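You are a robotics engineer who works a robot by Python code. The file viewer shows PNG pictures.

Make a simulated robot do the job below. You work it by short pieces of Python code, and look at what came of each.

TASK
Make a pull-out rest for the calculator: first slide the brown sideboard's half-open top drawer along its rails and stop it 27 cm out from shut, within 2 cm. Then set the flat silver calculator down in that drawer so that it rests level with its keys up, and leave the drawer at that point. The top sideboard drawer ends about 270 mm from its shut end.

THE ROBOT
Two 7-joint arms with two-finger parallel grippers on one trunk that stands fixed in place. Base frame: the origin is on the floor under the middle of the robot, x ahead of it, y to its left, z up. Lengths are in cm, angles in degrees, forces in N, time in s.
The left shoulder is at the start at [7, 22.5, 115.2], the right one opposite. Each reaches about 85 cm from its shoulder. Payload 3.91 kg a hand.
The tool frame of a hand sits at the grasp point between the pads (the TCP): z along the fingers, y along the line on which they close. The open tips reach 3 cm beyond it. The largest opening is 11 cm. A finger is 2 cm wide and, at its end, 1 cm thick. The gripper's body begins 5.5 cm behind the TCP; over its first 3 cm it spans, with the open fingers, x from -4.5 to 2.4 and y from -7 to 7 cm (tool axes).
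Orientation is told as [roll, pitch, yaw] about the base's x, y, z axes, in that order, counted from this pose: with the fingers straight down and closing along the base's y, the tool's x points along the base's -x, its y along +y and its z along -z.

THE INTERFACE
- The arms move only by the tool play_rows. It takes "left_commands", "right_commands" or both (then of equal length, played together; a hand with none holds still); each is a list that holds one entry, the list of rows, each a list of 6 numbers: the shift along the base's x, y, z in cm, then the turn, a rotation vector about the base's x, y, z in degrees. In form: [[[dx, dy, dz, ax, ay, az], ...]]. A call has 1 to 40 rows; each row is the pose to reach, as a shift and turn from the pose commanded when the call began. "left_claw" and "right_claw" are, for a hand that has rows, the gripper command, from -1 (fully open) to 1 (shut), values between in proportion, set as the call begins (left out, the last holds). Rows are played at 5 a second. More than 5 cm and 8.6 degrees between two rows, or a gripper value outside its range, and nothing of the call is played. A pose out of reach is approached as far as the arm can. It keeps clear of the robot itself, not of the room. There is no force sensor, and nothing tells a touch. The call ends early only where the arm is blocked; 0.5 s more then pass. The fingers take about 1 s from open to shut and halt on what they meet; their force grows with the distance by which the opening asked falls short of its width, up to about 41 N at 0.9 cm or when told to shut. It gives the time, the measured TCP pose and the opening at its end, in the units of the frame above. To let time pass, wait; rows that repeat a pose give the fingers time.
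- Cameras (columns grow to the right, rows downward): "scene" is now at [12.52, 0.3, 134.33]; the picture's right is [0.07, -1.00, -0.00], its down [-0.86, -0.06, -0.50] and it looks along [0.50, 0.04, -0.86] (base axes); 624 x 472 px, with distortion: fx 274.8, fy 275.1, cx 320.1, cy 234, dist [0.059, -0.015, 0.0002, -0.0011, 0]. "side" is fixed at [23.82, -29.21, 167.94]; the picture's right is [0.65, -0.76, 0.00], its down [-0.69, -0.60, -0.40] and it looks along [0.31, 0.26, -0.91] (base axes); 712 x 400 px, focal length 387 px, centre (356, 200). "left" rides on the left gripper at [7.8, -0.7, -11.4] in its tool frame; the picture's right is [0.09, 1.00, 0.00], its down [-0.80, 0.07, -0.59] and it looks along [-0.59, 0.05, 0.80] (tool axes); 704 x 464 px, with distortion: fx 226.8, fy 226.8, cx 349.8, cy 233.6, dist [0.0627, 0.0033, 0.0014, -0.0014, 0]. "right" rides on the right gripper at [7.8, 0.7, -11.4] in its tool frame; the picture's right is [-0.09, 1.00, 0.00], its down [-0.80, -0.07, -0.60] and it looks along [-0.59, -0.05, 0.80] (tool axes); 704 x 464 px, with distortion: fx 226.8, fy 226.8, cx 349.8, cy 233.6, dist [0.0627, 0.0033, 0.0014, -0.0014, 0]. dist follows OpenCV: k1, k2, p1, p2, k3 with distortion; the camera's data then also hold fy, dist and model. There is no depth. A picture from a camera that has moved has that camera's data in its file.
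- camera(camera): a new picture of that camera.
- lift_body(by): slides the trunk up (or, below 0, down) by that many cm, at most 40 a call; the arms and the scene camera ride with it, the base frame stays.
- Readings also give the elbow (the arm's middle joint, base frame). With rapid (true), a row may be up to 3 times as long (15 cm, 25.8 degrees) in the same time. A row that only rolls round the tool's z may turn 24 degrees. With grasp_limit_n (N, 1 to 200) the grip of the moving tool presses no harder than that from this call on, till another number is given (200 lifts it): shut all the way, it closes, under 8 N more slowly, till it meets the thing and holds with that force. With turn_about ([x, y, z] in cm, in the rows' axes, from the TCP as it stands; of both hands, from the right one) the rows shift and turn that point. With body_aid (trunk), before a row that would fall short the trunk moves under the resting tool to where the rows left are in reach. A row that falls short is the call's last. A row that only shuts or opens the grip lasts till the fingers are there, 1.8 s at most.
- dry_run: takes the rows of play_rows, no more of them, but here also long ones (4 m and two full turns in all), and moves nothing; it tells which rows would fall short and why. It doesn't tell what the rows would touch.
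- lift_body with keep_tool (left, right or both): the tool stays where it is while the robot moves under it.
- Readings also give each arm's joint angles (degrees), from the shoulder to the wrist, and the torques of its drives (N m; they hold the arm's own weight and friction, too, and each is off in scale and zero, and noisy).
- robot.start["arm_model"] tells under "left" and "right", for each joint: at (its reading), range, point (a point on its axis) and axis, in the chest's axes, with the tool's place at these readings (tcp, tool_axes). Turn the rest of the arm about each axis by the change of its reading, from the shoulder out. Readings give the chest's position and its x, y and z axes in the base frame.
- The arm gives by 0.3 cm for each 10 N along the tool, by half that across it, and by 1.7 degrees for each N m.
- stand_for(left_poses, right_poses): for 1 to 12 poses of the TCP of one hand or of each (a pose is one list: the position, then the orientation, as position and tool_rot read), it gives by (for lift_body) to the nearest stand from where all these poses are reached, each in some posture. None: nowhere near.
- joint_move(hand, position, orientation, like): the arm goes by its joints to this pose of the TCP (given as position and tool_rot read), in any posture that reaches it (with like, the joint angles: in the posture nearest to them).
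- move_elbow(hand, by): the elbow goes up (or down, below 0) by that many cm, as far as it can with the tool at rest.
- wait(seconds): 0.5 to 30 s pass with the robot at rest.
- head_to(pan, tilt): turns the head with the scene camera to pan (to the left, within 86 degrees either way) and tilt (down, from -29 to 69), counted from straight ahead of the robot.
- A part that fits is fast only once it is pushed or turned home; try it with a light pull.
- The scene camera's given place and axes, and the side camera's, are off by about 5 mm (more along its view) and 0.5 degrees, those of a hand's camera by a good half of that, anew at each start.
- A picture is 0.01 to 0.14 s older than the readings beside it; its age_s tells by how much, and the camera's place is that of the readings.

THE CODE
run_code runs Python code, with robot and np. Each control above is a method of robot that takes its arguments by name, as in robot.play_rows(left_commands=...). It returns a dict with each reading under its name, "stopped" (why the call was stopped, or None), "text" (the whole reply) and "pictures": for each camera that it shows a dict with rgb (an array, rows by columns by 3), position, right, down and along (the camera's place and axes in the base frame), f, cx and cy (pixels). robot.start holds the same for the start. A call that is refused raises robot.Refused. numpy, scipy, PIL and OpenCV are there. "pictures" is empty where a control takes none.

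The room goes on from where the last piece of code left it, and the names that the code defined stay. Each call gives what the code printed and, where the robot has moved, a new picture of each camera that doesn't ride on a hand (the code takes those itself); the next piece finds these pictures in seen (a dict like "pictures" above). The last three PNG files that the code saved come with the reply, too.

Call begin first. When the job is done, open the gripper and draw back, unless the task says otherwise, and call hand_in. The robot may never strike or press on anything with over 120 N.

Request:
begin()

```text
The code runs in /workdir/runs/start0.
time_s: 0.0
left_position: [58.48, 10.68, 110.06]
left_tool_rot: [0.1, 0.0, -0.1]
left_grip_width: 11.0
left_joint angles: [131.1, 3.8, -131.0, 59.3, -83.7, 52.9, 132.9]
left_joint torques: [18.76, 3.9, 4.84, -5.39, 0.27, 0.02, -0.03]
left_elbow: [30.52, 23.19, 133.81]
right_position: [52.33, -36.76, 110.53]
right_tool_rot: [0.1, 0.1, 0.1]
right_grip_width: 11.0
right_joint angles: [-31.9, 146.1, 29.2, 78.5, -82.4, 47.3, 112.2]
right_joint torques: [18.01, 5.37, 5.33, -6.91, -0.1, 0.04, 0.1]
right_elbow: [22.01, -38.59, 135.84]
trunk travel left (down, up): [-64.7, 29.3]
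chest position: [0.48, -0.03, 115.21]
chest axes: [[1.0, 0.0, -0.0046], [0.0, 1.0, 0.0012], [0.0046, -0.0012, 1.0]]
head pan, tilt: [3.8, 59.5]
at 0 s; pictures: scene, side
```

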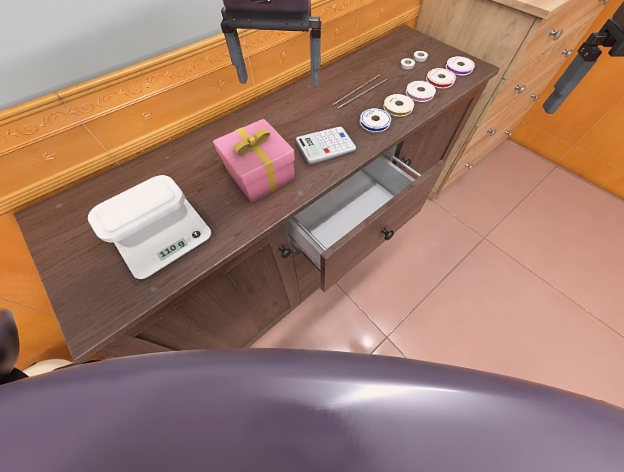

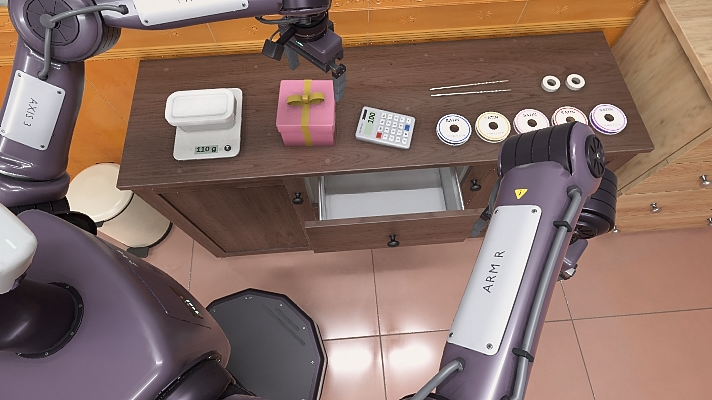

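```python
from PIL import Image
import cv2, json
print(robot.start.keys())
print(robot.start['arm_model'])
P=robot.start['pictures']
for k,v in P.items():
    print(k,{a:(b if a!='rgb' else b.shape) for a,b in v.items()})
def save(p,name,scale=2,crop=None):
    im=p['rgb']
    if crop: im=im[crop[1]:crop[3],crop[0]:crop[2]]
    im=cv2.resize(im,None,fx=scale,fy=scale,interpolation=cv2.INTER_CUBIC)
    Image.fromarray(im).save(name)
l=robot.camera(camera='left'); r=robot.camera(camera='right')
print(l['text'])
L0=l['pictures']['left'];R0=r['pictures']['right']
save(L0,'l.png');save(R0,'r.png')
save(P['scene'],'s.png',4,(250,90,470,310))
```

```text
dict_keys(['stopped', 'text', 'time_s', 'left_position', 'left_tool_rot', 'left_grip_width', 'left_joint angles', 'left_joint torques', 'left_elbow', 'right_position', 'right_tool_rot', 'right_grip_width', 'right_joint angles', 'right_joint torques', 'right_elbow', 'trunk travel left (down, up)', 'chest position', 'chest axes', 'head pan, tilt', 'pictures', 'arm_model'])
{'left': {'at': [131.08, 3.8, -131.02, 59.32, -83.71, 52.93, 132.94], 'range': [[-66.0, 170.0], [-23.0, 147.0], [-147.0, 147.0], [2.0, 144.0], [-84.0, 84.0], [-115.0, 115.0], [-172.0, 172.0]], 'point': [[6.47, 15.64, 0.03], [6.47, 22.64, 0.02], [13.21, 23.24, 5.95], [29.88, 23.14, 18.88], [53.13, 6.54, 18.82], [57.25, 10.91, 14.33], [57.3, 10.9, 8.83]], 'axis': [[0.0, -1.0, 0.0012], [-0.6606, 0.0009, 0.7507], [-0.7491, -0.0671, -0.6591], [0.4658, 0.6541, -0.596], [-0.4039, -0.4421, -0.8009], [-0.7316, 0.6817, -0.0074], [-0.0088, 0.0013, 1.0]], 'slides': [False, False, False, False, False, False, False], 'tcp': [57.42, 10.88, -4.67], 'tool_axes': [[-1.0, 0.0007, -0.0088], [0.0007, 1.0, -0.0013], [0.0088, -0.0013, -1.0]]}, 'right': {'at': [-31.9, 146.07, 29.16,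 78.51, -82.44, 47.31, 112.2], 'range': [[-66.0, 170.0], [-23.0, 147.0], [-147.0, 147.0], [2.0, 144.0], [-84.0, 84.0], [-115.0, 115.0], [-172.0, 172.0]], 'point': [[6.47, -15.36, 0.07], [6.47, -22.36, 0.08], [10.38, -27.38, 6.44], [21.3, -38.28, 20.83], [49.02, -31.41, 19.98], [51.14, -36.52, 14.92], [51.19, -36.53, 9.42]], 'axis': [[0.0, -1.0, 0.0012], [-0.8514, 0.0006, 0.5246], [0.4353, -0.5573, 0.7071], [-0.1592, 0.7253, 0.6697], [0.2501, -0.6266, 0.7381], [0.9258, 0.3779, 0.0071], [0.0083, -0.0015, -1.0]], 'slides': [False, False, False, False, False, False, False], 'tcp': [51.3, -36.55, -4.08], 'tool_axes': [[-1.0, -0.0001, -0.0083], [-0.0001, 1.0, -0.0015], [0.0083, -0.0015, -1.0]]}}
scene {'position': array([ 12.52,   0.3 , 134.33]), 'right': array([ 0.0668, -0.9978, -0.0015]), 'down': array([-0.8616, -0.0569, -0.5044]), 'along': array([ 0.5031,  0.035 , -0.8635]), 'f': 274.8, 'cx': 320.1, 'cy': 234.0, 'fy': 275.1, 'dist': array([ 0.059 , -0.015 ,  0.0002, -0.0011,  0.    ]), 'model': 'radial', 'age_s': 0.054, 'rgb': (472, 624, 3)}
right {'position': array([ 44.49, -36.  , 121.72]), 'right': array([8.740e-02, 9.961e-01, 1.000e-04]), 'down': array([ 0.8015, -0.0705,  0.5938]), 'along': array([ 0.5916, -0.0518, -0.8046]), 'f': 226.8, 'cx': 349.8, 'cy': 233.6, 'fy': 226.8, 'dist': array([ 0.0627,  0.0033,  0.0014, -0.0014,  0.    ]), 'model': 'radial', 'age_s': 0.055, 'rgb': (464, 704, 3)}
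left {'position': array([ 50.54,   9.96, 121.31]), 'right': array([-0.0868,  0.9962,  0.0014]), 'down': array([0.8006, 0.0689, 0.5952]), 'along': array([ 0.5929,  0.0527, -0.8035]), 'f': 226.8, 'cx': 349.8, 'cy': 233.6, 'fy': 226.8, 'dist': array([ 0.0627,  0.0033,  0.0014, -0.0014,  0.    ]), 'model': 'radial', 'age_s': 0.047, 'rgb': (464, 704, 3)}
side {'position': array([ 23.82, -29.21, 167.94]), 'right': array([ 0.651 , -0.7591,  0.    ]), 'down': array([-0.6945, -0.5955, -0.4038]), 'along': array([ 0.3065,  0.2629, -0.9149]), 'f': 386.8, 'cx': 356.0, 'cy': 200.0, 'age_s': 0.045, 'rgb': (400, 712, 3)}
taken
at 0 s; pictures: l.png, r.png, s.png
```

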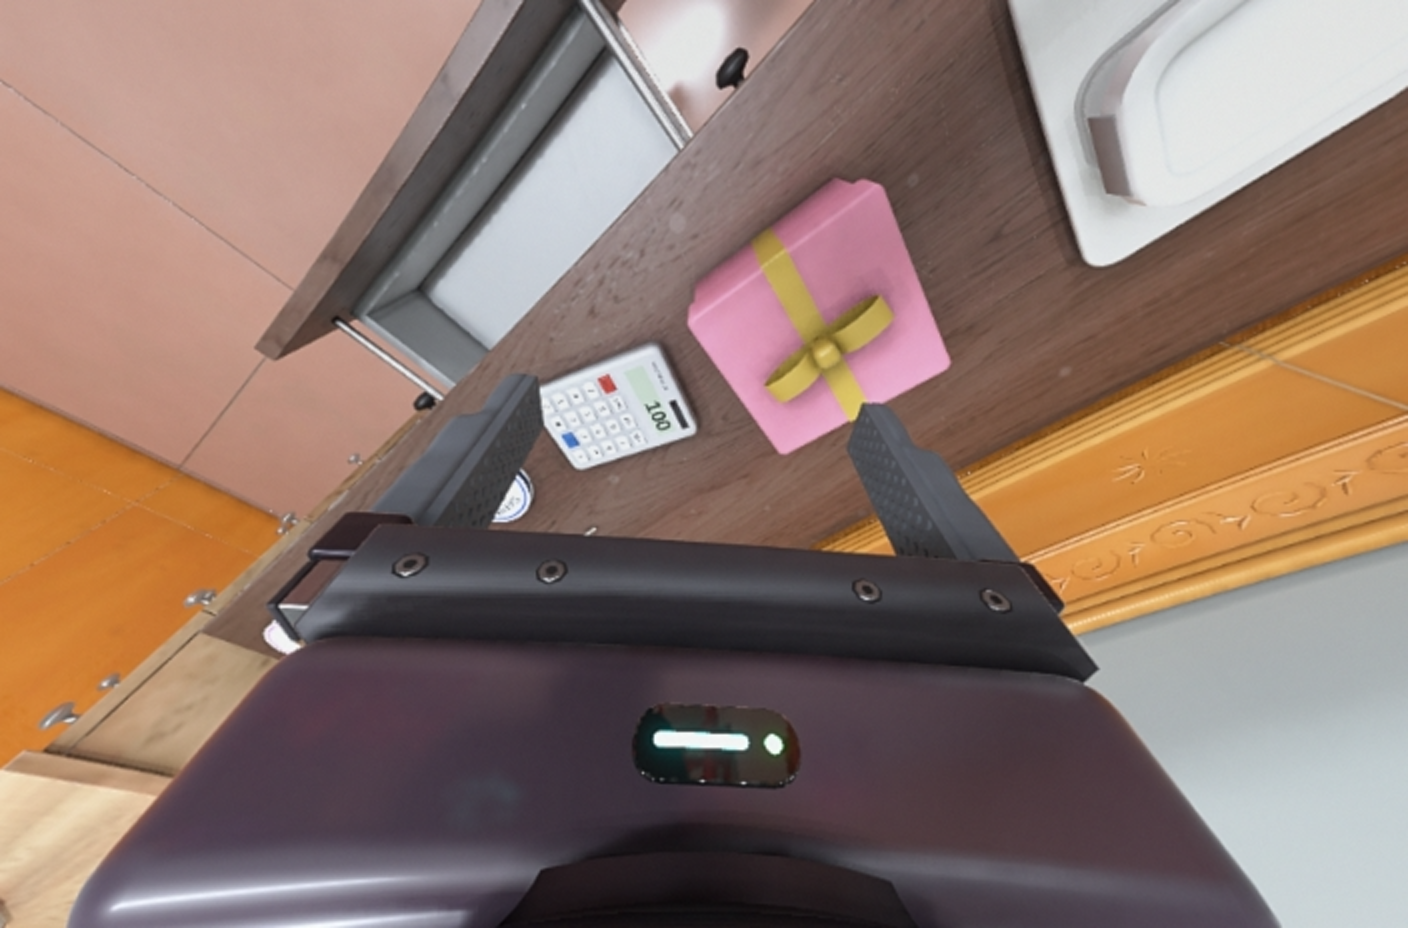

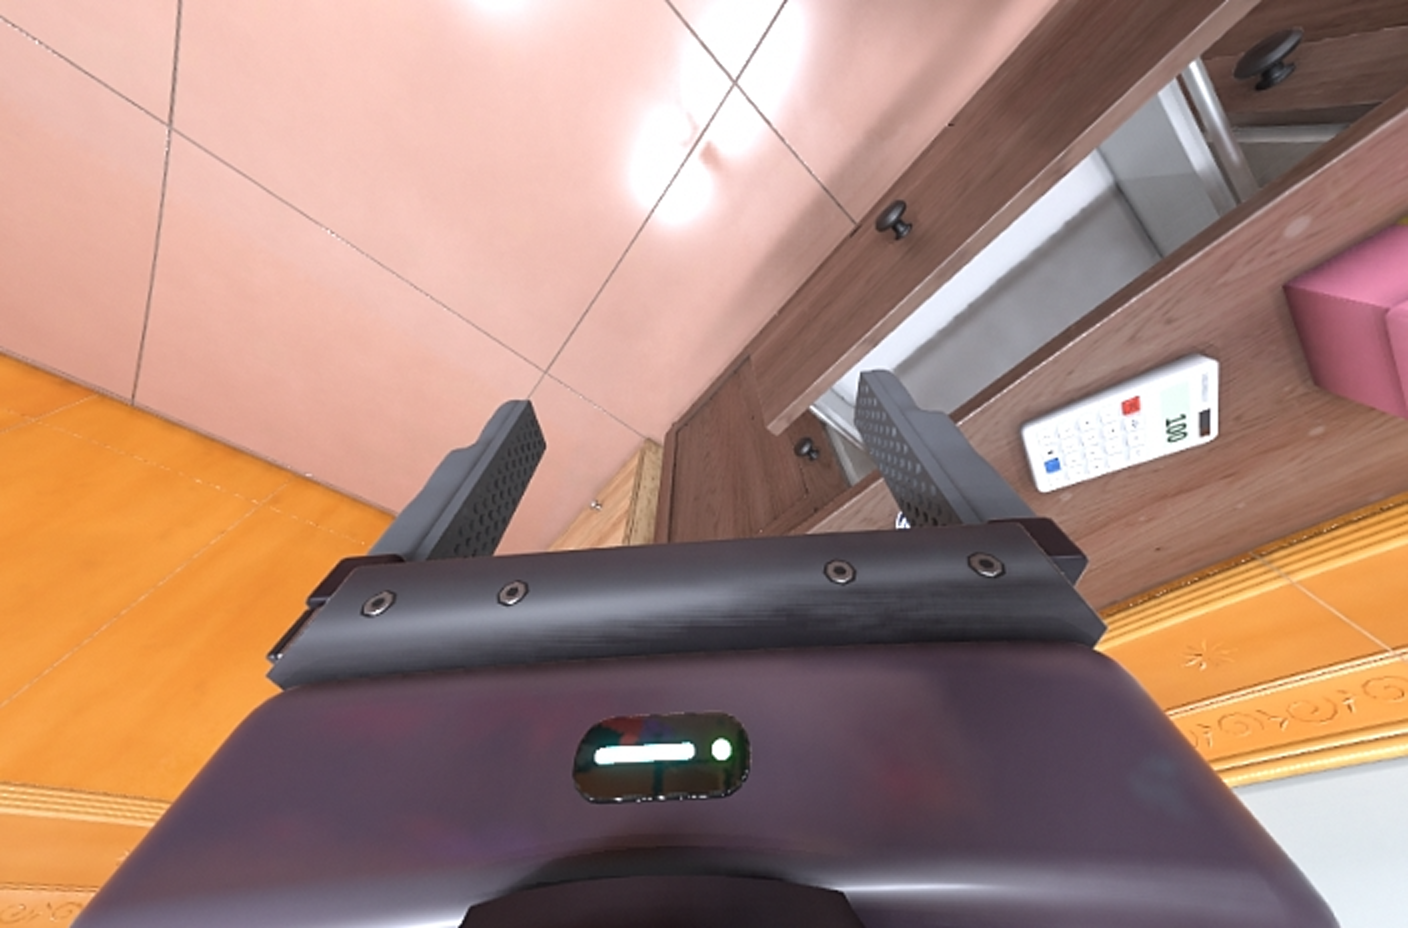

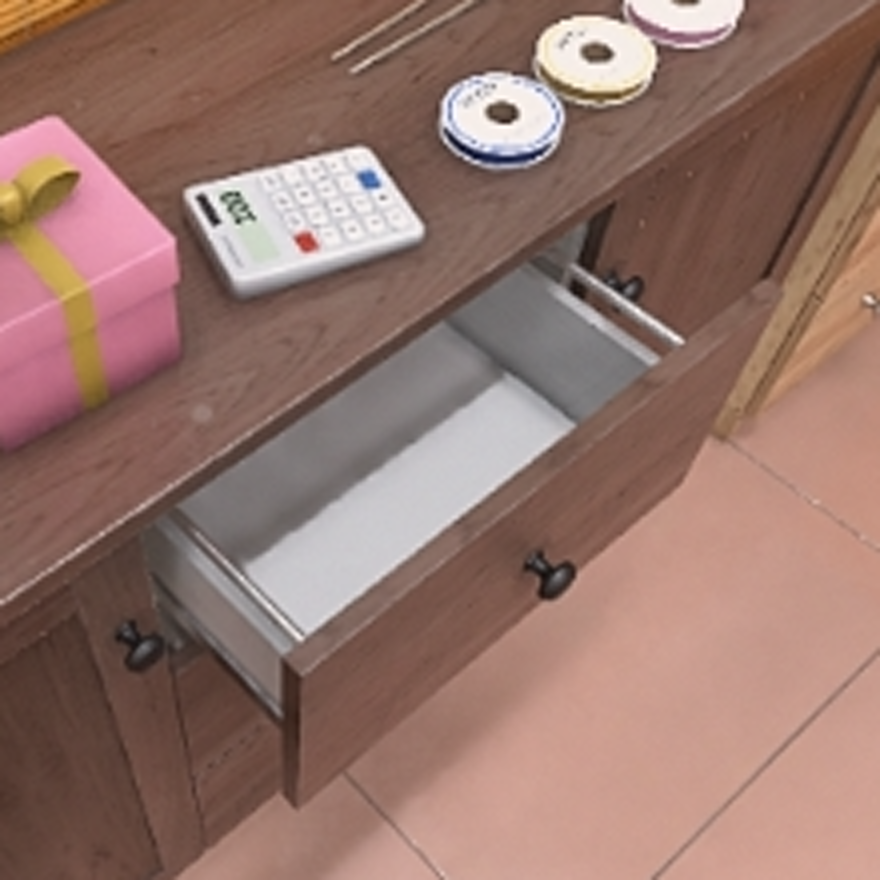

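```python
from scipy.spatial.transform import Rotation as Rot
np.set_printoptions(precision=2,suppress=True)
def Km(p): return np.array([[p['f'],0,p['cx']],[0,p.get('fy',p['f']),p['cy']],[0,0,1.]])
def Dm(p): return np.array(p.get('dist',np.zeros(5)),float)
def Rm(p): return np.array([p['right'],p['down'],p['along']],float)
def ray(p,u,v):
    x=cv2.undistortPointsIter(np.array([[[u,v]]],float),Km(p),Dm(p),None,None,(3,100,1e-9))[0,0]
    d=Rm(p).T@np.array([x[0],x[1],1]); return np.array(p['position'],float),d/np.linalg.norm(d)
def proj(p,X):
    X=np.atleast_2d(np.array(X,float)); c=(X-p['position'])@Rm(p).T
    return cv2.projectPoints(c,np.zeros(3),np.zeros(3),Km(p),Dm(p))[0][:,0]
def tri(*obs):
    A=np.zeros((3,3));b=np.zeros(3)
    for p,u,v in obs:
        o,d=ray(p,u,v);M=np.eye(3)-np.outer(d,d);A+=M;b+=M@o
    X=np.linalg.solve(A,b)
    return X,[np.round(proj(p,X)[0]-[u,v],1).tolist() for p,u,v in obs]
def onz(p,u,v,z):
    o,d=ray(p,u,v);return o+d*(z-o[2])/d[2]
S0=P['scene'];D0=P['side']
save(D0,'d.png',5,(270,80,510,270))
save(L0,'l.png',4,(100,0,420,290))
save(R0,'r.png',4,(360,0,704,290))
```

```text
at 0 s; pictures: d.png, l.png, r.png
```

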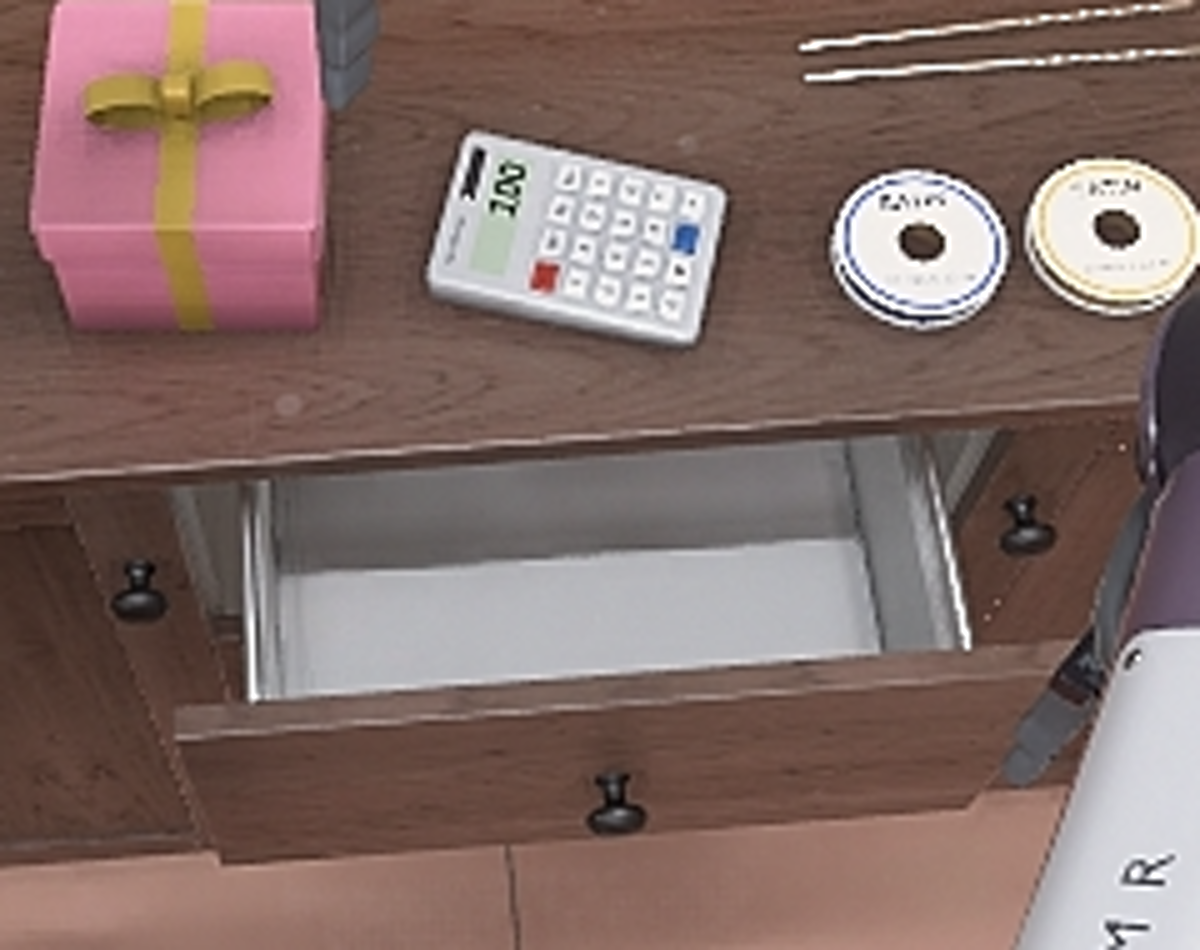

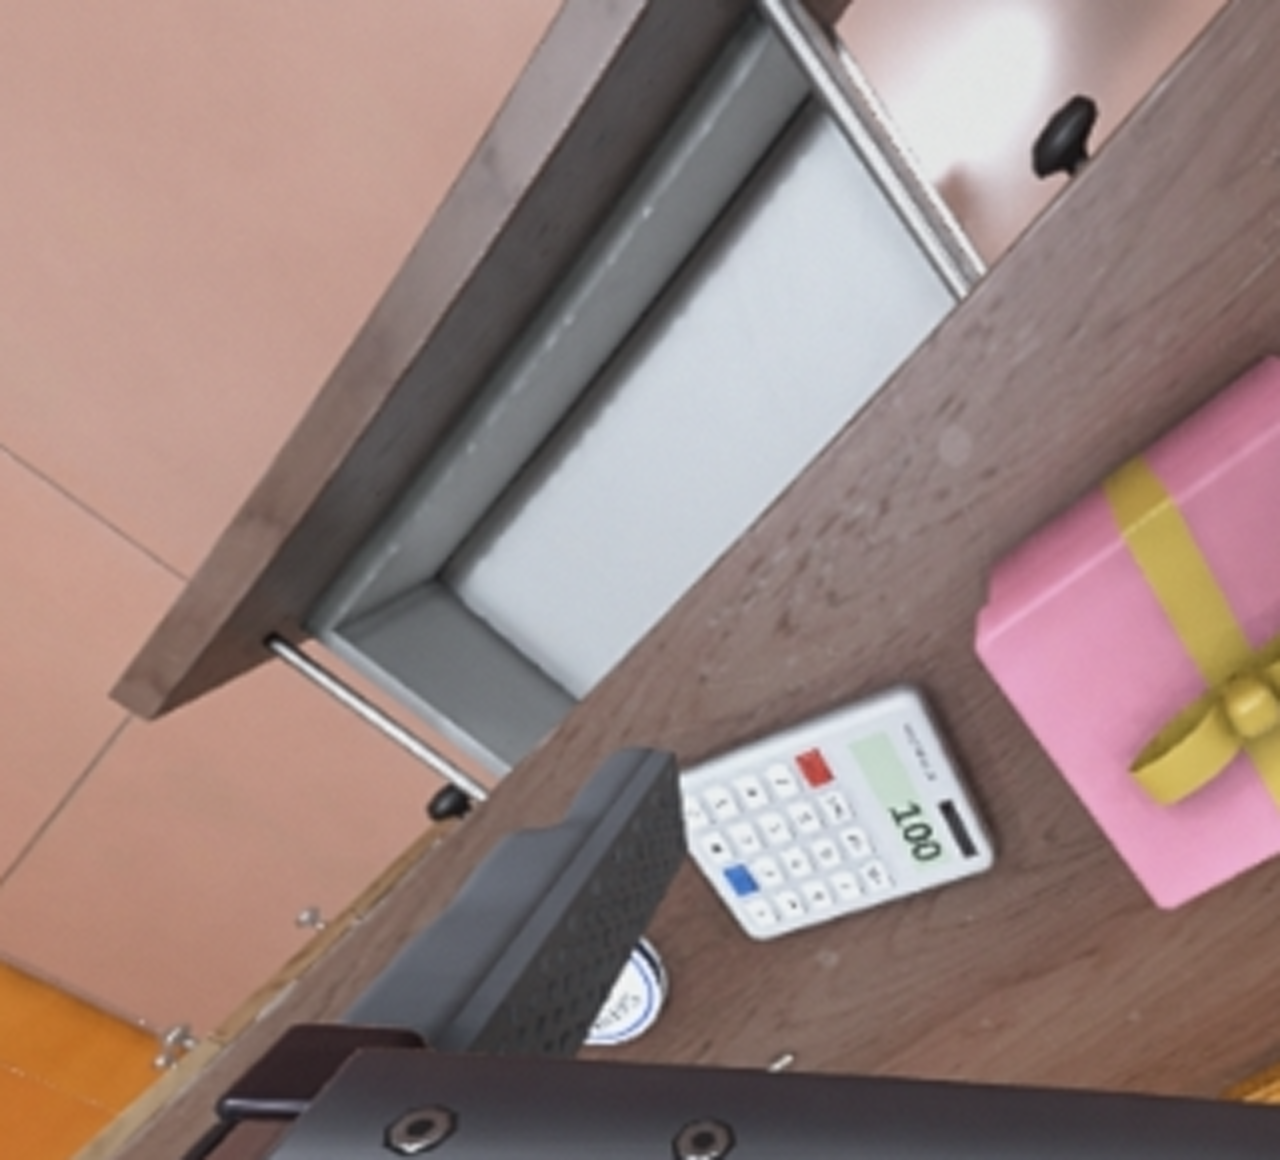

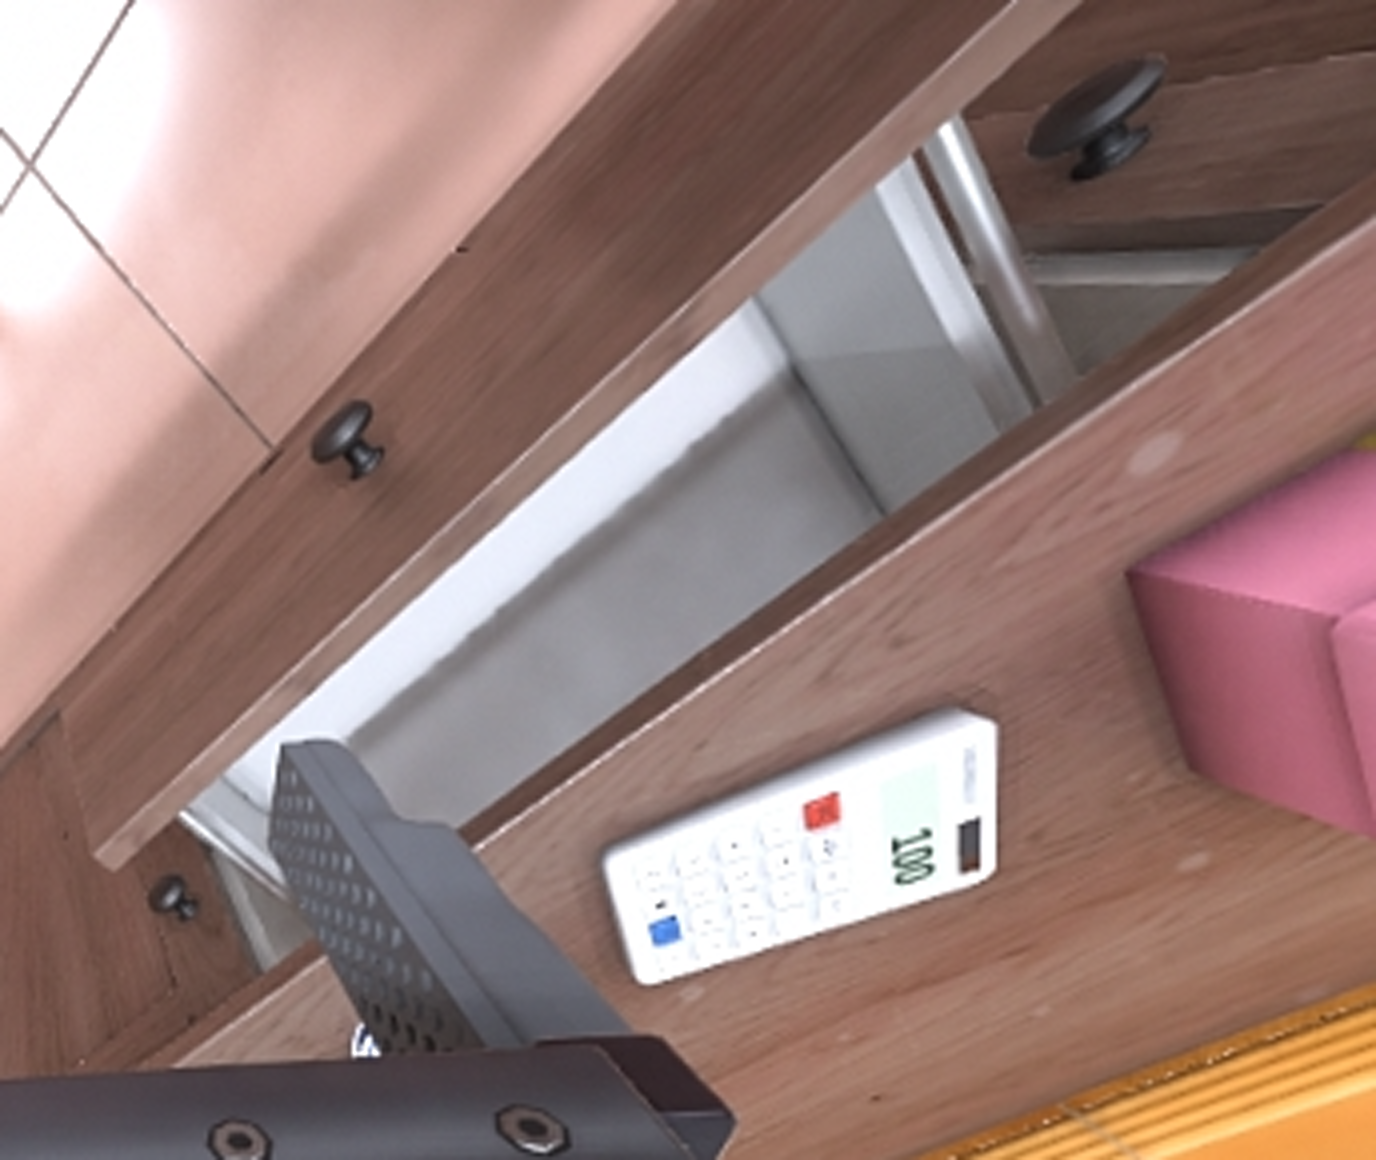

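```python
s=lambda u,v:(S0,250+u/4-.3,90+v/4-.3)
d=lambda u,v:(D0,270+u/5,80+v/5)
l=lambda u,v:(L0,100+u/4-.3,v/4-.3)
r=lambda u,v:(R0,360+u/4-.3,v/4-.3)
F={
'red':[s(306,241),d(544,277),l(814,768),r(822,811)],
'blue':[s(369,180),d(685,238),l(741,880),r(665,930)],
'solar':[s(208,209),d(474,174),l(958,828),r(969,845)],
'spot':[s(202,413),d(288,405),l(955,446),r(1155,453)],
'spot2':[s(316,140),d(687,143),l(827,958),r(692,994)],
'knob':[s(556,581),d(617,817),r(342,431)],
'knobL':[s(144,653),d(139,605),l(1064,137),r(1096,107)],
'knobR':[d(1027,537),l(449,802),r(168,893)],
'frontTL_out':[s(301,674),d(178,741)],
'frontTL_in':[s(284,655),d(175,709)],
'frontBL_out':[s(298,808),d(222,864)],
'frontTR_out':[s(783,291),l(110,695),r(96,853)],
'frontTR_in':[s(768,279),l(150,720),r(112,870)],
'frontBR_out':[s(683,484),d(968,806),r(58,708)],
}
X={}
for k,o in F.items():
    X[k],e=tri(*o);print(k,X[k],e)
```

```text
red [70.4   2.89 81.49] [[-1.1, -2.3], [-0.2, 1.7], [0.3, -1.6], [-1.7, 0.8]]
blue [77.38 -1.16 81.06] [[-1.2, -2.7], [-0.2, 1.9], [0.4, -1.6], [-1.4, 0.4]]
solar [72.89  9.86 81.68] [[-1.4, -2.5], [-0.3, 1.6], [0.1, -1.8], [-2.4, 0.9]]
spot [56.61  8.74 79.69] [[-1.4, -2.1], [-0.2, 1.6], [-0.0, -2.3], [-3.4, 1.9]]
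spot2 [83.17  2.93 79.8 ] [[-1.4, -3.2], [-0.1, 2.1], [0.3, -1.5], [-1.5, 0.1]]
knob [ 54.21 -16.4   65.59] [[-1.0, -2.0], [-0.8, 2.4], [-0.5, 0.6]]
knobL [46.46 12.6  65.39] [[-1.0, -1.7], [-0.7, 1.7], [0.0, -2.2], [-3.0, 3.3]]
knobR [ 83.32 -23.93  66.06] [[-0.4, 1.2], [0.3, -0.1], [0.3, 1.3]]
frontTL_out [40.09  1.32 76.59] [[-0.9, -1.3], [0.0, 1.5]]
frontTL_in [41.1   2.42 76.98] [[-1.1, -1.5], [0.0, 1.7]]
frontBL_out [39.96  1.34 53.9 ] [[-1.1, -1.8], [-0.2, 2.1]]
frontTR_out [ 72.08 -30.87  76.97] [[-0.5, -1.7], [0.4, -1.9], [-1.1, -0.4]]
frontTR_in [ 73.35 -29.97  76.81] [[-0.9, -1.7], [-0.2, -1.6], [-1.3, -0.6]]
frontBR_out [ 72.79 -31.01  53.28] [[-1.7, -2.6], [0.1, 2.1], [-0.8, -1.3]]
at 0 s; pictures: none, as the robot has not moved
```

```python
from scipy.optimize import least_squares
def adj(p,x):
    q=dict(p);R=Rot.from_rotvec(np.radians(x[3:6])).as_matrix()
    q['position']=np.array(p['position'])+x[:3]
    for k in('right','down','along'): q[k]=R@np.array(p[k])
    return q
cams=[S0,D0,L0,R0]; sig=[(.5,.5),(.5,.5),(.3,.3),(.3,.3)]
idx={id(c):i for i,c in enumerate(cams)}
keys=list(F)
def res(x):
    cs=[adj(c,x[6*i:6*i+6]) for i,c in enumerate(cams)]
    out=[]
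    for i in range(4): out+=list(x[6*i:6*i+3]/sig[i][0])+list(x[6*i+3:6*i+6]/sig[i][1])
    for j,k in enumerate(keys):
        Y=x[24+3*j:27+3*j]
        for p,u,v in F[k]: out+=list((proj(cs[idx[id(p)]],Y)[0]-[u,v])/.5)
    return np.array(out)
sol=least_squares(res,np.r_[np.zeros(24),np.concatenate([X[k] for k in keys])],loss='soft_l1')
print(sol.x[:24].reshape(4,6),np.sqrt(np.mean(sol.fun[24:]**2))*.5)
n=np.array([-1,-1,0])/2**.5;t=np.array([1,-1,0])/2**.5
for j,k in enumerate(keys):
    X[k]=sol.x[24+3*j:27+3*j];print(k,X[k],round(X[k]@n,2),round(X[k]@t,2))
A=[adj(c,sol.x[6*i:6*i+6]) for i,c in enumerate(cams)]
fix=lambda o:(A[idx[id(o[0])]],o[1],o[2])
for nm,o in {'c_TL':[s(183,189),d(468,128),l(1000,868),r(999,877)],'c_TR':[s(366,142),d(731,190),l(755,945),r(640,989)],'c_BL':[s(232,286),d(426,281),l(908,689),r(999,718)],'c_BR':[s(428,225),d(697,338),r(602,860)]}.items():
    X[nm],e=tri(*map(fix,o));print(nm,X[nm],e)
for a,b in(('c_TL','c_TR'),('c_BL','c_BR'),('c_TL','c_BL'),('c_TR','c_BR')):
    v=X[b]-X[a];print(a,b,np.linalg.norm(v),np.degrees(np.arctan2(v[1],v[0])))
print('shadow corner',tri(*map(fix,[s(506,371),d(861,538),r(240,795)])))
print('shadow corner L',tri(*map(fix,[s(240,565),d(283,575),r(790,360)])))
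```

```text
[[-0.15 -0.14  0.01  0.23 -0.69  0.22]
 [-0.03  0.01  0.15 -0.06  0.22 -0.23]
 [-0.09 -0.05  0.   -0.08  0.1   0.1 ]
 [ 0.17  0.1  -0.06  0.01 -0.03 -0.31]] 0.21274060727394273
red [70.47  2.81 81.73] -51.82 47.84
blue [77.43 -1.24 81.3 ] -53.88 55.63
solar [72.98  9.79 81.91] -58.52 44.68
spot [56.71  8.66 79.99] -46.23 33.98
spot2 [83.25  2.86 80.04] -60.89 56.85
knob [ 54.36 -16.4   65.95] -26.84 50.03
knobL [46.57 12.48 65.83] -41.76 24.1
knobR [ 83.26 -24.13  65.96] -41.82 75.94
frontTL_out [40.03  1.23 77.43] -29.18 27.43
frontTL_in [41.03  2.32 77.82] -30.65 27.37
frontBL_out [39.97  1.27 55.01] -29.16 27.37
frontTR_out [ 72.11 -30.7   77.5 ] -29.28 72.7
frontTR_in [ 73.4  -29.8   77.29] -30.83 72.98
frontBR_out [ 72.58 -30.93  54.12] -29.45 73.2
c_TL [75.05 11.94 81.88] [[-0.7, -0.4], [-0.2, 0.1], [-0.7, -0.4], [-0.8, 0.2]]
c_TR [81.82 -0.95 80.99] [[0.2, 0.1], [-0.3, -0.6], [-0.2, -0.4], [-0.5, 0.0]]
c_BL [66.12  7.33 81.89] [[0.6, -0.7], [-0.1, 0.1], [0.9, 0.2], [-0.5, -1.0]]
c_BR [72.95 -5.48 81.17] [[0.1, 0.8], [0.1, 0.2], [0.7, 1.0]]
c_TL c_TR 14.590814823734428 -62.312091812985784
c_BL c_BR 14.529397076758622 -61.924103194131646
c_TL c_BL 10.050337205055532 -152.65509928382122
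c_TR c_BR 9.954124502218711 -152.96091037151862
shadow corner (array([ 82.33, -15.78,  55.54]), [[0.8, 2.3], [0.6, 0.7], [2.2, 2.6]])
shadow corner L (array([54.35,  6.9 , 64.36]), [[-1.1, 2.2], [3.9, 0.9], [5.8, -0.5]])
at 0 s; pictures: none, as the robot has not moved
```

```python
Rn=np.diag([-1.,1,-1])
def e2R(e): return Rot.from_euler('xyz',e,degrees=True).as_matrix()@Rn
def R2e(R): return Rot.from_matrix(R@Rn.T).as_euler('xyz',degrees=True)
def mkR(z,x):
    z=np.array(z,float);z/=np.linalg.norm(z);x=np.array(x,float);x=x-z*(x@z);x/=np.linalg.norm(x)
    return np.c_[x,np.cross(z,x),z]
up=np.array([0,0,1.])
AM=robot.start['arm_model']
def fk(h,q,full=False):
    m=AM[h];R=np.eye(3);T=np.zeros(3);pts=[]
    for i in range(7):
        a=np.array(m['axis'][i]);a=a/np.linalg.norm(a);p=np.array(m['point'][i]);pts.append(R@p+T)
        Ri=Rot.from_rotvec(a*np.radians(q[i]-m['at'][i])).as_matrix()
        T=T+R@(p-Ri@p);R=R@Ri
    P_=R@np.array(m['tcp'])+T;Rt=R@np.array(m['tool_axes']).T
    return (P_,Rt,np.array(pts)) if full else (P_,Rt)
CH=np.array(robot.start['chest position']);CA=np.array(robot.start['chest axes']).T
def ik(h,p,R,q0,dz=0,w=0.01):
    pc=CA.T@(np.array(p)-CH-[0,0,dz]);Rc=CA.T@R;rg=np.array(AM[h]['range'])
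    def f(q):
        a,b=fk(h,q);return np.r_[a-pc,Rot.from_matrix(b@Rc.T).as_rotvec()*30,w*(q-q0)]
    so=least_squares(f,np.clip(q0,rg[:,0]+3.1,rg[:,1]-3.1),bounds=(rg[:,0]+3,rg[:,1]-3))
    pts=fk(h,so.x,True)[2]@CA.T+CH+[0,0,dz]
    return so.x,np.linalg.norm(so.fun[:6]),pts
def knobR(dn,camtop):
    z=-n*np.cos(np.radians(dn))-up*np.sin(np.radians(dn))
    return mkR(z,up if camtop else -up)
q0=np.array(robot.start['right_joint angles'])
rng=np.random.default_rng(0)
for dn in (15,30):
  for ct in (0,1):
    R=knobR(dn,ct)
    poses=[list(X['knob']+n*k)+list(R2e(R)) for k in (0,12,20)]
    print(dn,ct,R2e(R),robot.stand_for(right_poses=poses)['text'])
    for dz in(-10,-20):
      for k in (0,20):
        q,e,pts=ik('right',X['knob']+n*k,R,q0,dz);print('   ',dz,k,q.round(),round(e,2),pts[3])
```

```text
15 0 [  0. -75.  45.] by: -10.0
    -10 0 [-63. 144.   0. 110.  47. -10.  98.] 11.34 [ 29.48 -40.03 114.47]
    -10 20 [-40.  61.  -0. 101.  -8.  34.  37.] 0.04 [ -0.86 -48.62  92.79]
    -20 0 [-63. 144.   1. 109.  54. -10.  97.] 3.43 [ 29.49 -40.01 104.47]
    -20 20 [-58.  59.  29. 117. -17.  30.  43.] 0.04 [ -4.78 -48.48  85.98]
15 1 [   0.   75. -135.] by: -10.0
    -10 0 [  7.  -8.  35.  81. -75. -23. 169.] 0.12 [ 12.03 -19.49  75.74]
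    -10 20 [-16.  13.  38.  85. -81.   9. 169.] 3.56 [  0.7  -30.31  76.91]
    -20 0 [-63. 130.  25.  60. -81. 112. 169.] 35.25 [ 25.55 -44.81 102.67]
    -20 20 [-18.  10.  42.  96. -81.  12. 169.] 10.03 [ -0.9  -28.91  66.95]
30 0 [  0. -60.  45.] by: 0.0
    -10 0 [-63. 144.   5. 109.  32.  -8. 101.] 7.47 [ 29.57 -39.89 114.52]
    -10 20 [-48.  74.   4. 109.  -7.  19.  46.] 0.04 [  2.29 -51.28  98.32]
    -20 0 [-63. 134.  15. 110.  27.  -5.  96.] 0.11 [ 26.83 -43.5  103.19]
    -20 20 [-59.  61.  38. 122. -32.  16.  48.] 0.05 [ -3.84 -49.19  86.92]
30 1 [   0.   60. -135.] by: 0.0
    -10 0 [ 13. -17.  43.  87. -78. -50. 169.] 0.16 [ 14.79 -14.76  77.23]
    -10 20 [-14.   4.  43.  94. -81. -13. 169.] 6.11 [  1.06 -25.89  75.96]
    -20 0 [-63. 139.  19.  56. -81. 112. 169.] 35.11 [ 28.37 -41.58 104.01]
    -20 20 [-16.  -6.  47. 110. -81. -16. 169.] 12.41 [ -0.02 -20.92  66.02]
at 0 s; pictures: scene, side
```

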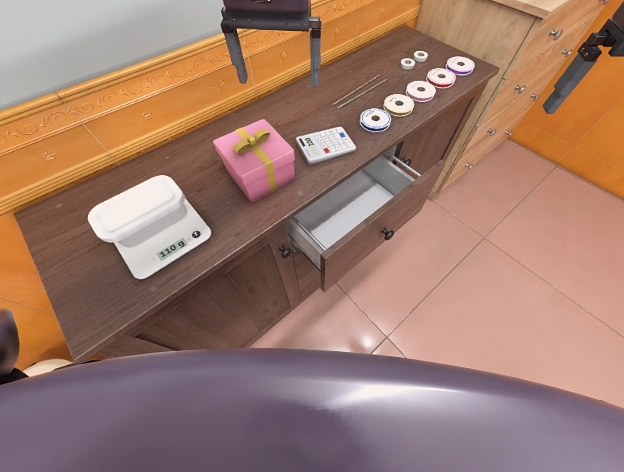

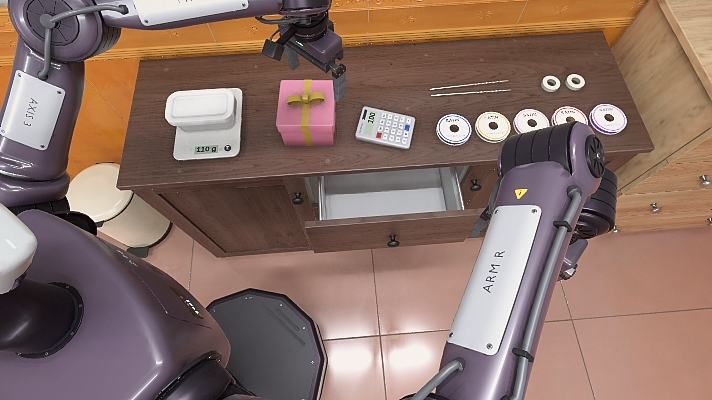

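```python
ST=robot.start
CMD={h:(np.array(ST[h+'_position'],float),e2R(ST[h+'_tool_rot'])) for h in('left','right')}
def rows_for(h,ways,step=3.,astep=6.,start=None):
    p0,R0_=start or CMD[h];rows=[];pa,Ra=p0,R0_
    for pb,Rb in ways:
        pb=np.array(pb,float);Rb=Ra if Rb is None else Rb
        rv=Rot.from_matrix(Rb@Ra.T).as_rotvec()
        N=max(1,int(np.ceil(max(np.linalg.norm(pb-pa)/step,np.degrees(np.linalg.norm(rv))/astep)-1e-6)))
        for i in range(1,N+1):
            f=i/N;R=Rot.from_rotvec(rv*f).as_matrix()@Ra
            rows.append([float(a) for a in np.r_[pa+(pb-pa)*f-p0,Rot.from_matrix(R@R0_.T).as_rotvec(degrees=True)]])
        pa,Ra=pb,Rb
    return rows,(pa,Ra)
def dry(h,ways,**k):
    rows,_=rows_for(h,ways,**k);o=robot.dry_run(**{h+'_commands':[rows]});print(len(rows),o['text']);return o
def show(o,h):
    print('stopped',o['stopped'],'t',o.get('time_s'))
    for k in('_position','_tool_rot','_grip_width','_joint angles','_joint torques','_elbow'): print(' ',h+k,o.get(h+k))
def move(h,ways,claw=None,step=3.,astep=6.,quiet=False,**kw):
    global ST
    rows,end=rows_for(h,ways,step,astep)
    a={h+'_commands':[rows]}
    if claw is not None:a[h+'_claw']=claw
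    o=robot.play_rows(**a,**kw);ST=o
    pm=np.array(o[h+'_position']);Rm_=e2R(o[h+'_tool_rot'])
    if o['stopped'] or np.linalg.norm(pm-end[0])>1: 
        print('!!',o['text']);CMD[h]=(pm,Rm_)
    else: CMD[h]=end
    if not quiet: show(o,h)
    return o
def cam(c): return robot.camera(camera=c)['pictures'][c]
RK=knobR(30,0)
pre=X['knob']+n*20
print(pre)
dry('right',[(pre+[0,0,25],RK),(pre,None)])
```

```text
[ 40.22 -30.54  65.95]
22 every row is in reach
at 0 s; pictures: scene, side
```

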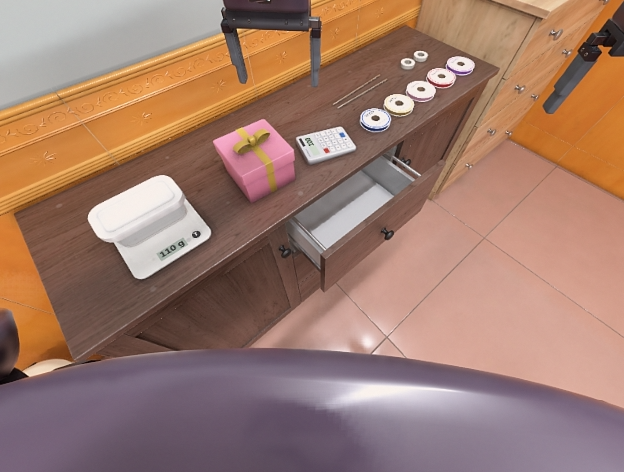

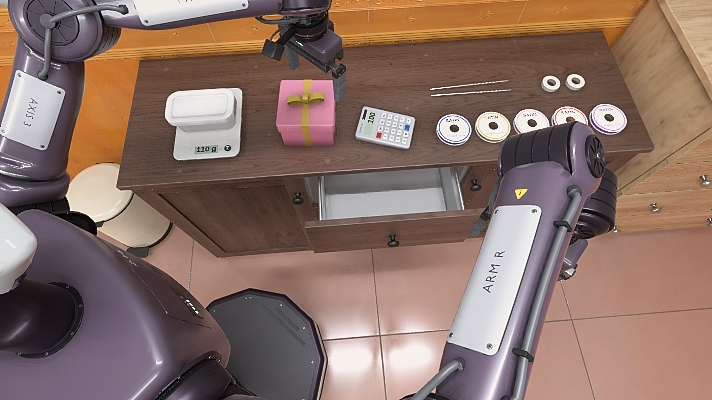

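```python
o=robot.head_to(pan=-70,tilt=45);save(cam('scene'),'s.png',1.5)
o=robot.head_to(pan=-10,tilt=58)
```

```text
at 4 s; pictures: scene, side, s.png
```

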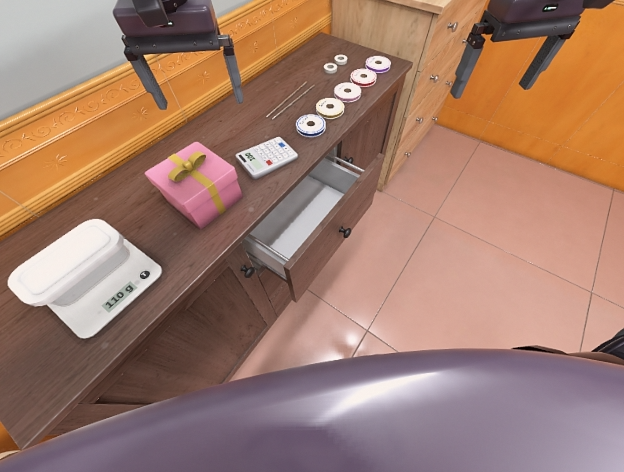

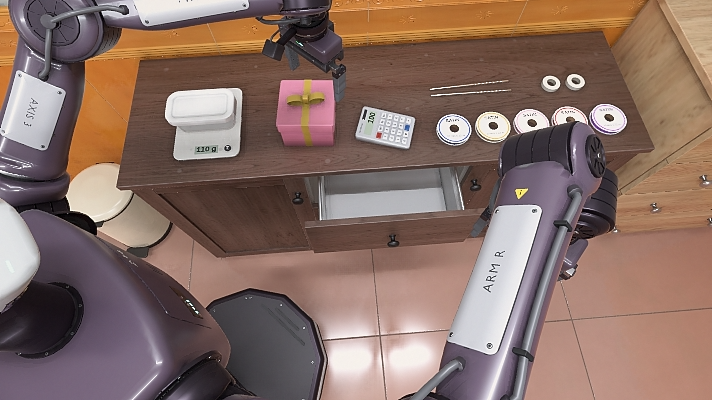

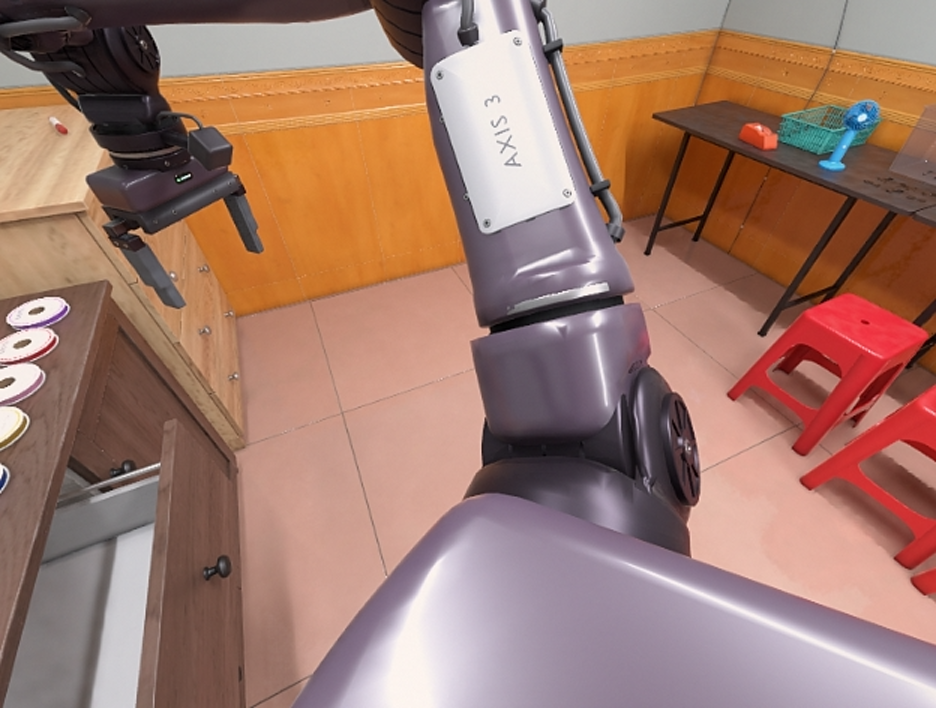

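```python
S1=seen['scene']
o=move('right',[(pre+[0,0,25],RK)],claw=-0.2);R1=cam('right');save(R1,'r1.png')
o=move('right',[(pre,RK)]);R2=cam('right');save(R2,'r2.png')
print(o['text'])
```

```text
stopped None t 6.6
  right_position [40.16, -30.85, 90.95]
  right_tool_rot [0.1, -60.2, 44.6]
  right_grip_width 6.58
  right_joint angles [-34.4, 41.5, 43.2, 125.7, -65.9, 8.9, 45.4]
  right_joint torques [2.89, 7.06, 6.78, 7.79, 1.47, 0.58, 0.16]
  right_elbow [-3.97, -43.28, 96.68]
stopped None t 9.5
  right_position [40.1, -30.3, 66.06]
  right_tool_rot [0.3, -60.1, 44.5]
  right_grip_width 6.58
  right_joint angles [-25.0, 34.9, 10.0, 88.1, -48.7, 12.4, 8.0]
  right_joint torques [3.69, 6.88, 5.41, 10.05, 0.28, 0.77, 0.14]
  right_elbow [-1.4, -39.66, 92.08]
time_s: 9.5
left_position: [58.47, 10.68, 110.07]
left_tool_rot: [0.1, 0.1, -0.1]
left_grip_width: 11.0
left_joint angles: [130.8, 3.4, -131.4, 58.5, -84.0, 53.3, 132.3]
left_joint torques: [18.97, 3.72, 4.83, -5.28, 0.18, 0.03, 0.03]
left_elbow: [31.01, 22.65, 133.88]
right_position: [40.1, -30.3, 66.06]
right_tool_rot: [0.3, -60.1, 44.5]
right_grip_width: 6.58
right_joint angles: [-25.0, 34.9, 10.0, 88.1, -48.7, 12.4, 8.0]
right_joint torques: [3.69, 6.88, 5.41, 10.05, 0.28, 0.77, 0.14]
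right_elbow: [-1.4, -39.66, 92.08]
right joints allow a turn about the tool's z of: [180.0, -210.0]
trunk travel left (down, up): [-64.7, 29.3]
chest position: [0.36, -0.13, 115.22]
chest axes: [[1.0, 0.0, -0.0033], [0.0, 1.0, 0.0014], [0.0033, -0.0014, 1.0]]
head pan, tilt: [-10.0, 58.1]
at 10 s; pictures: scene, side, r1.png, r2.png
```

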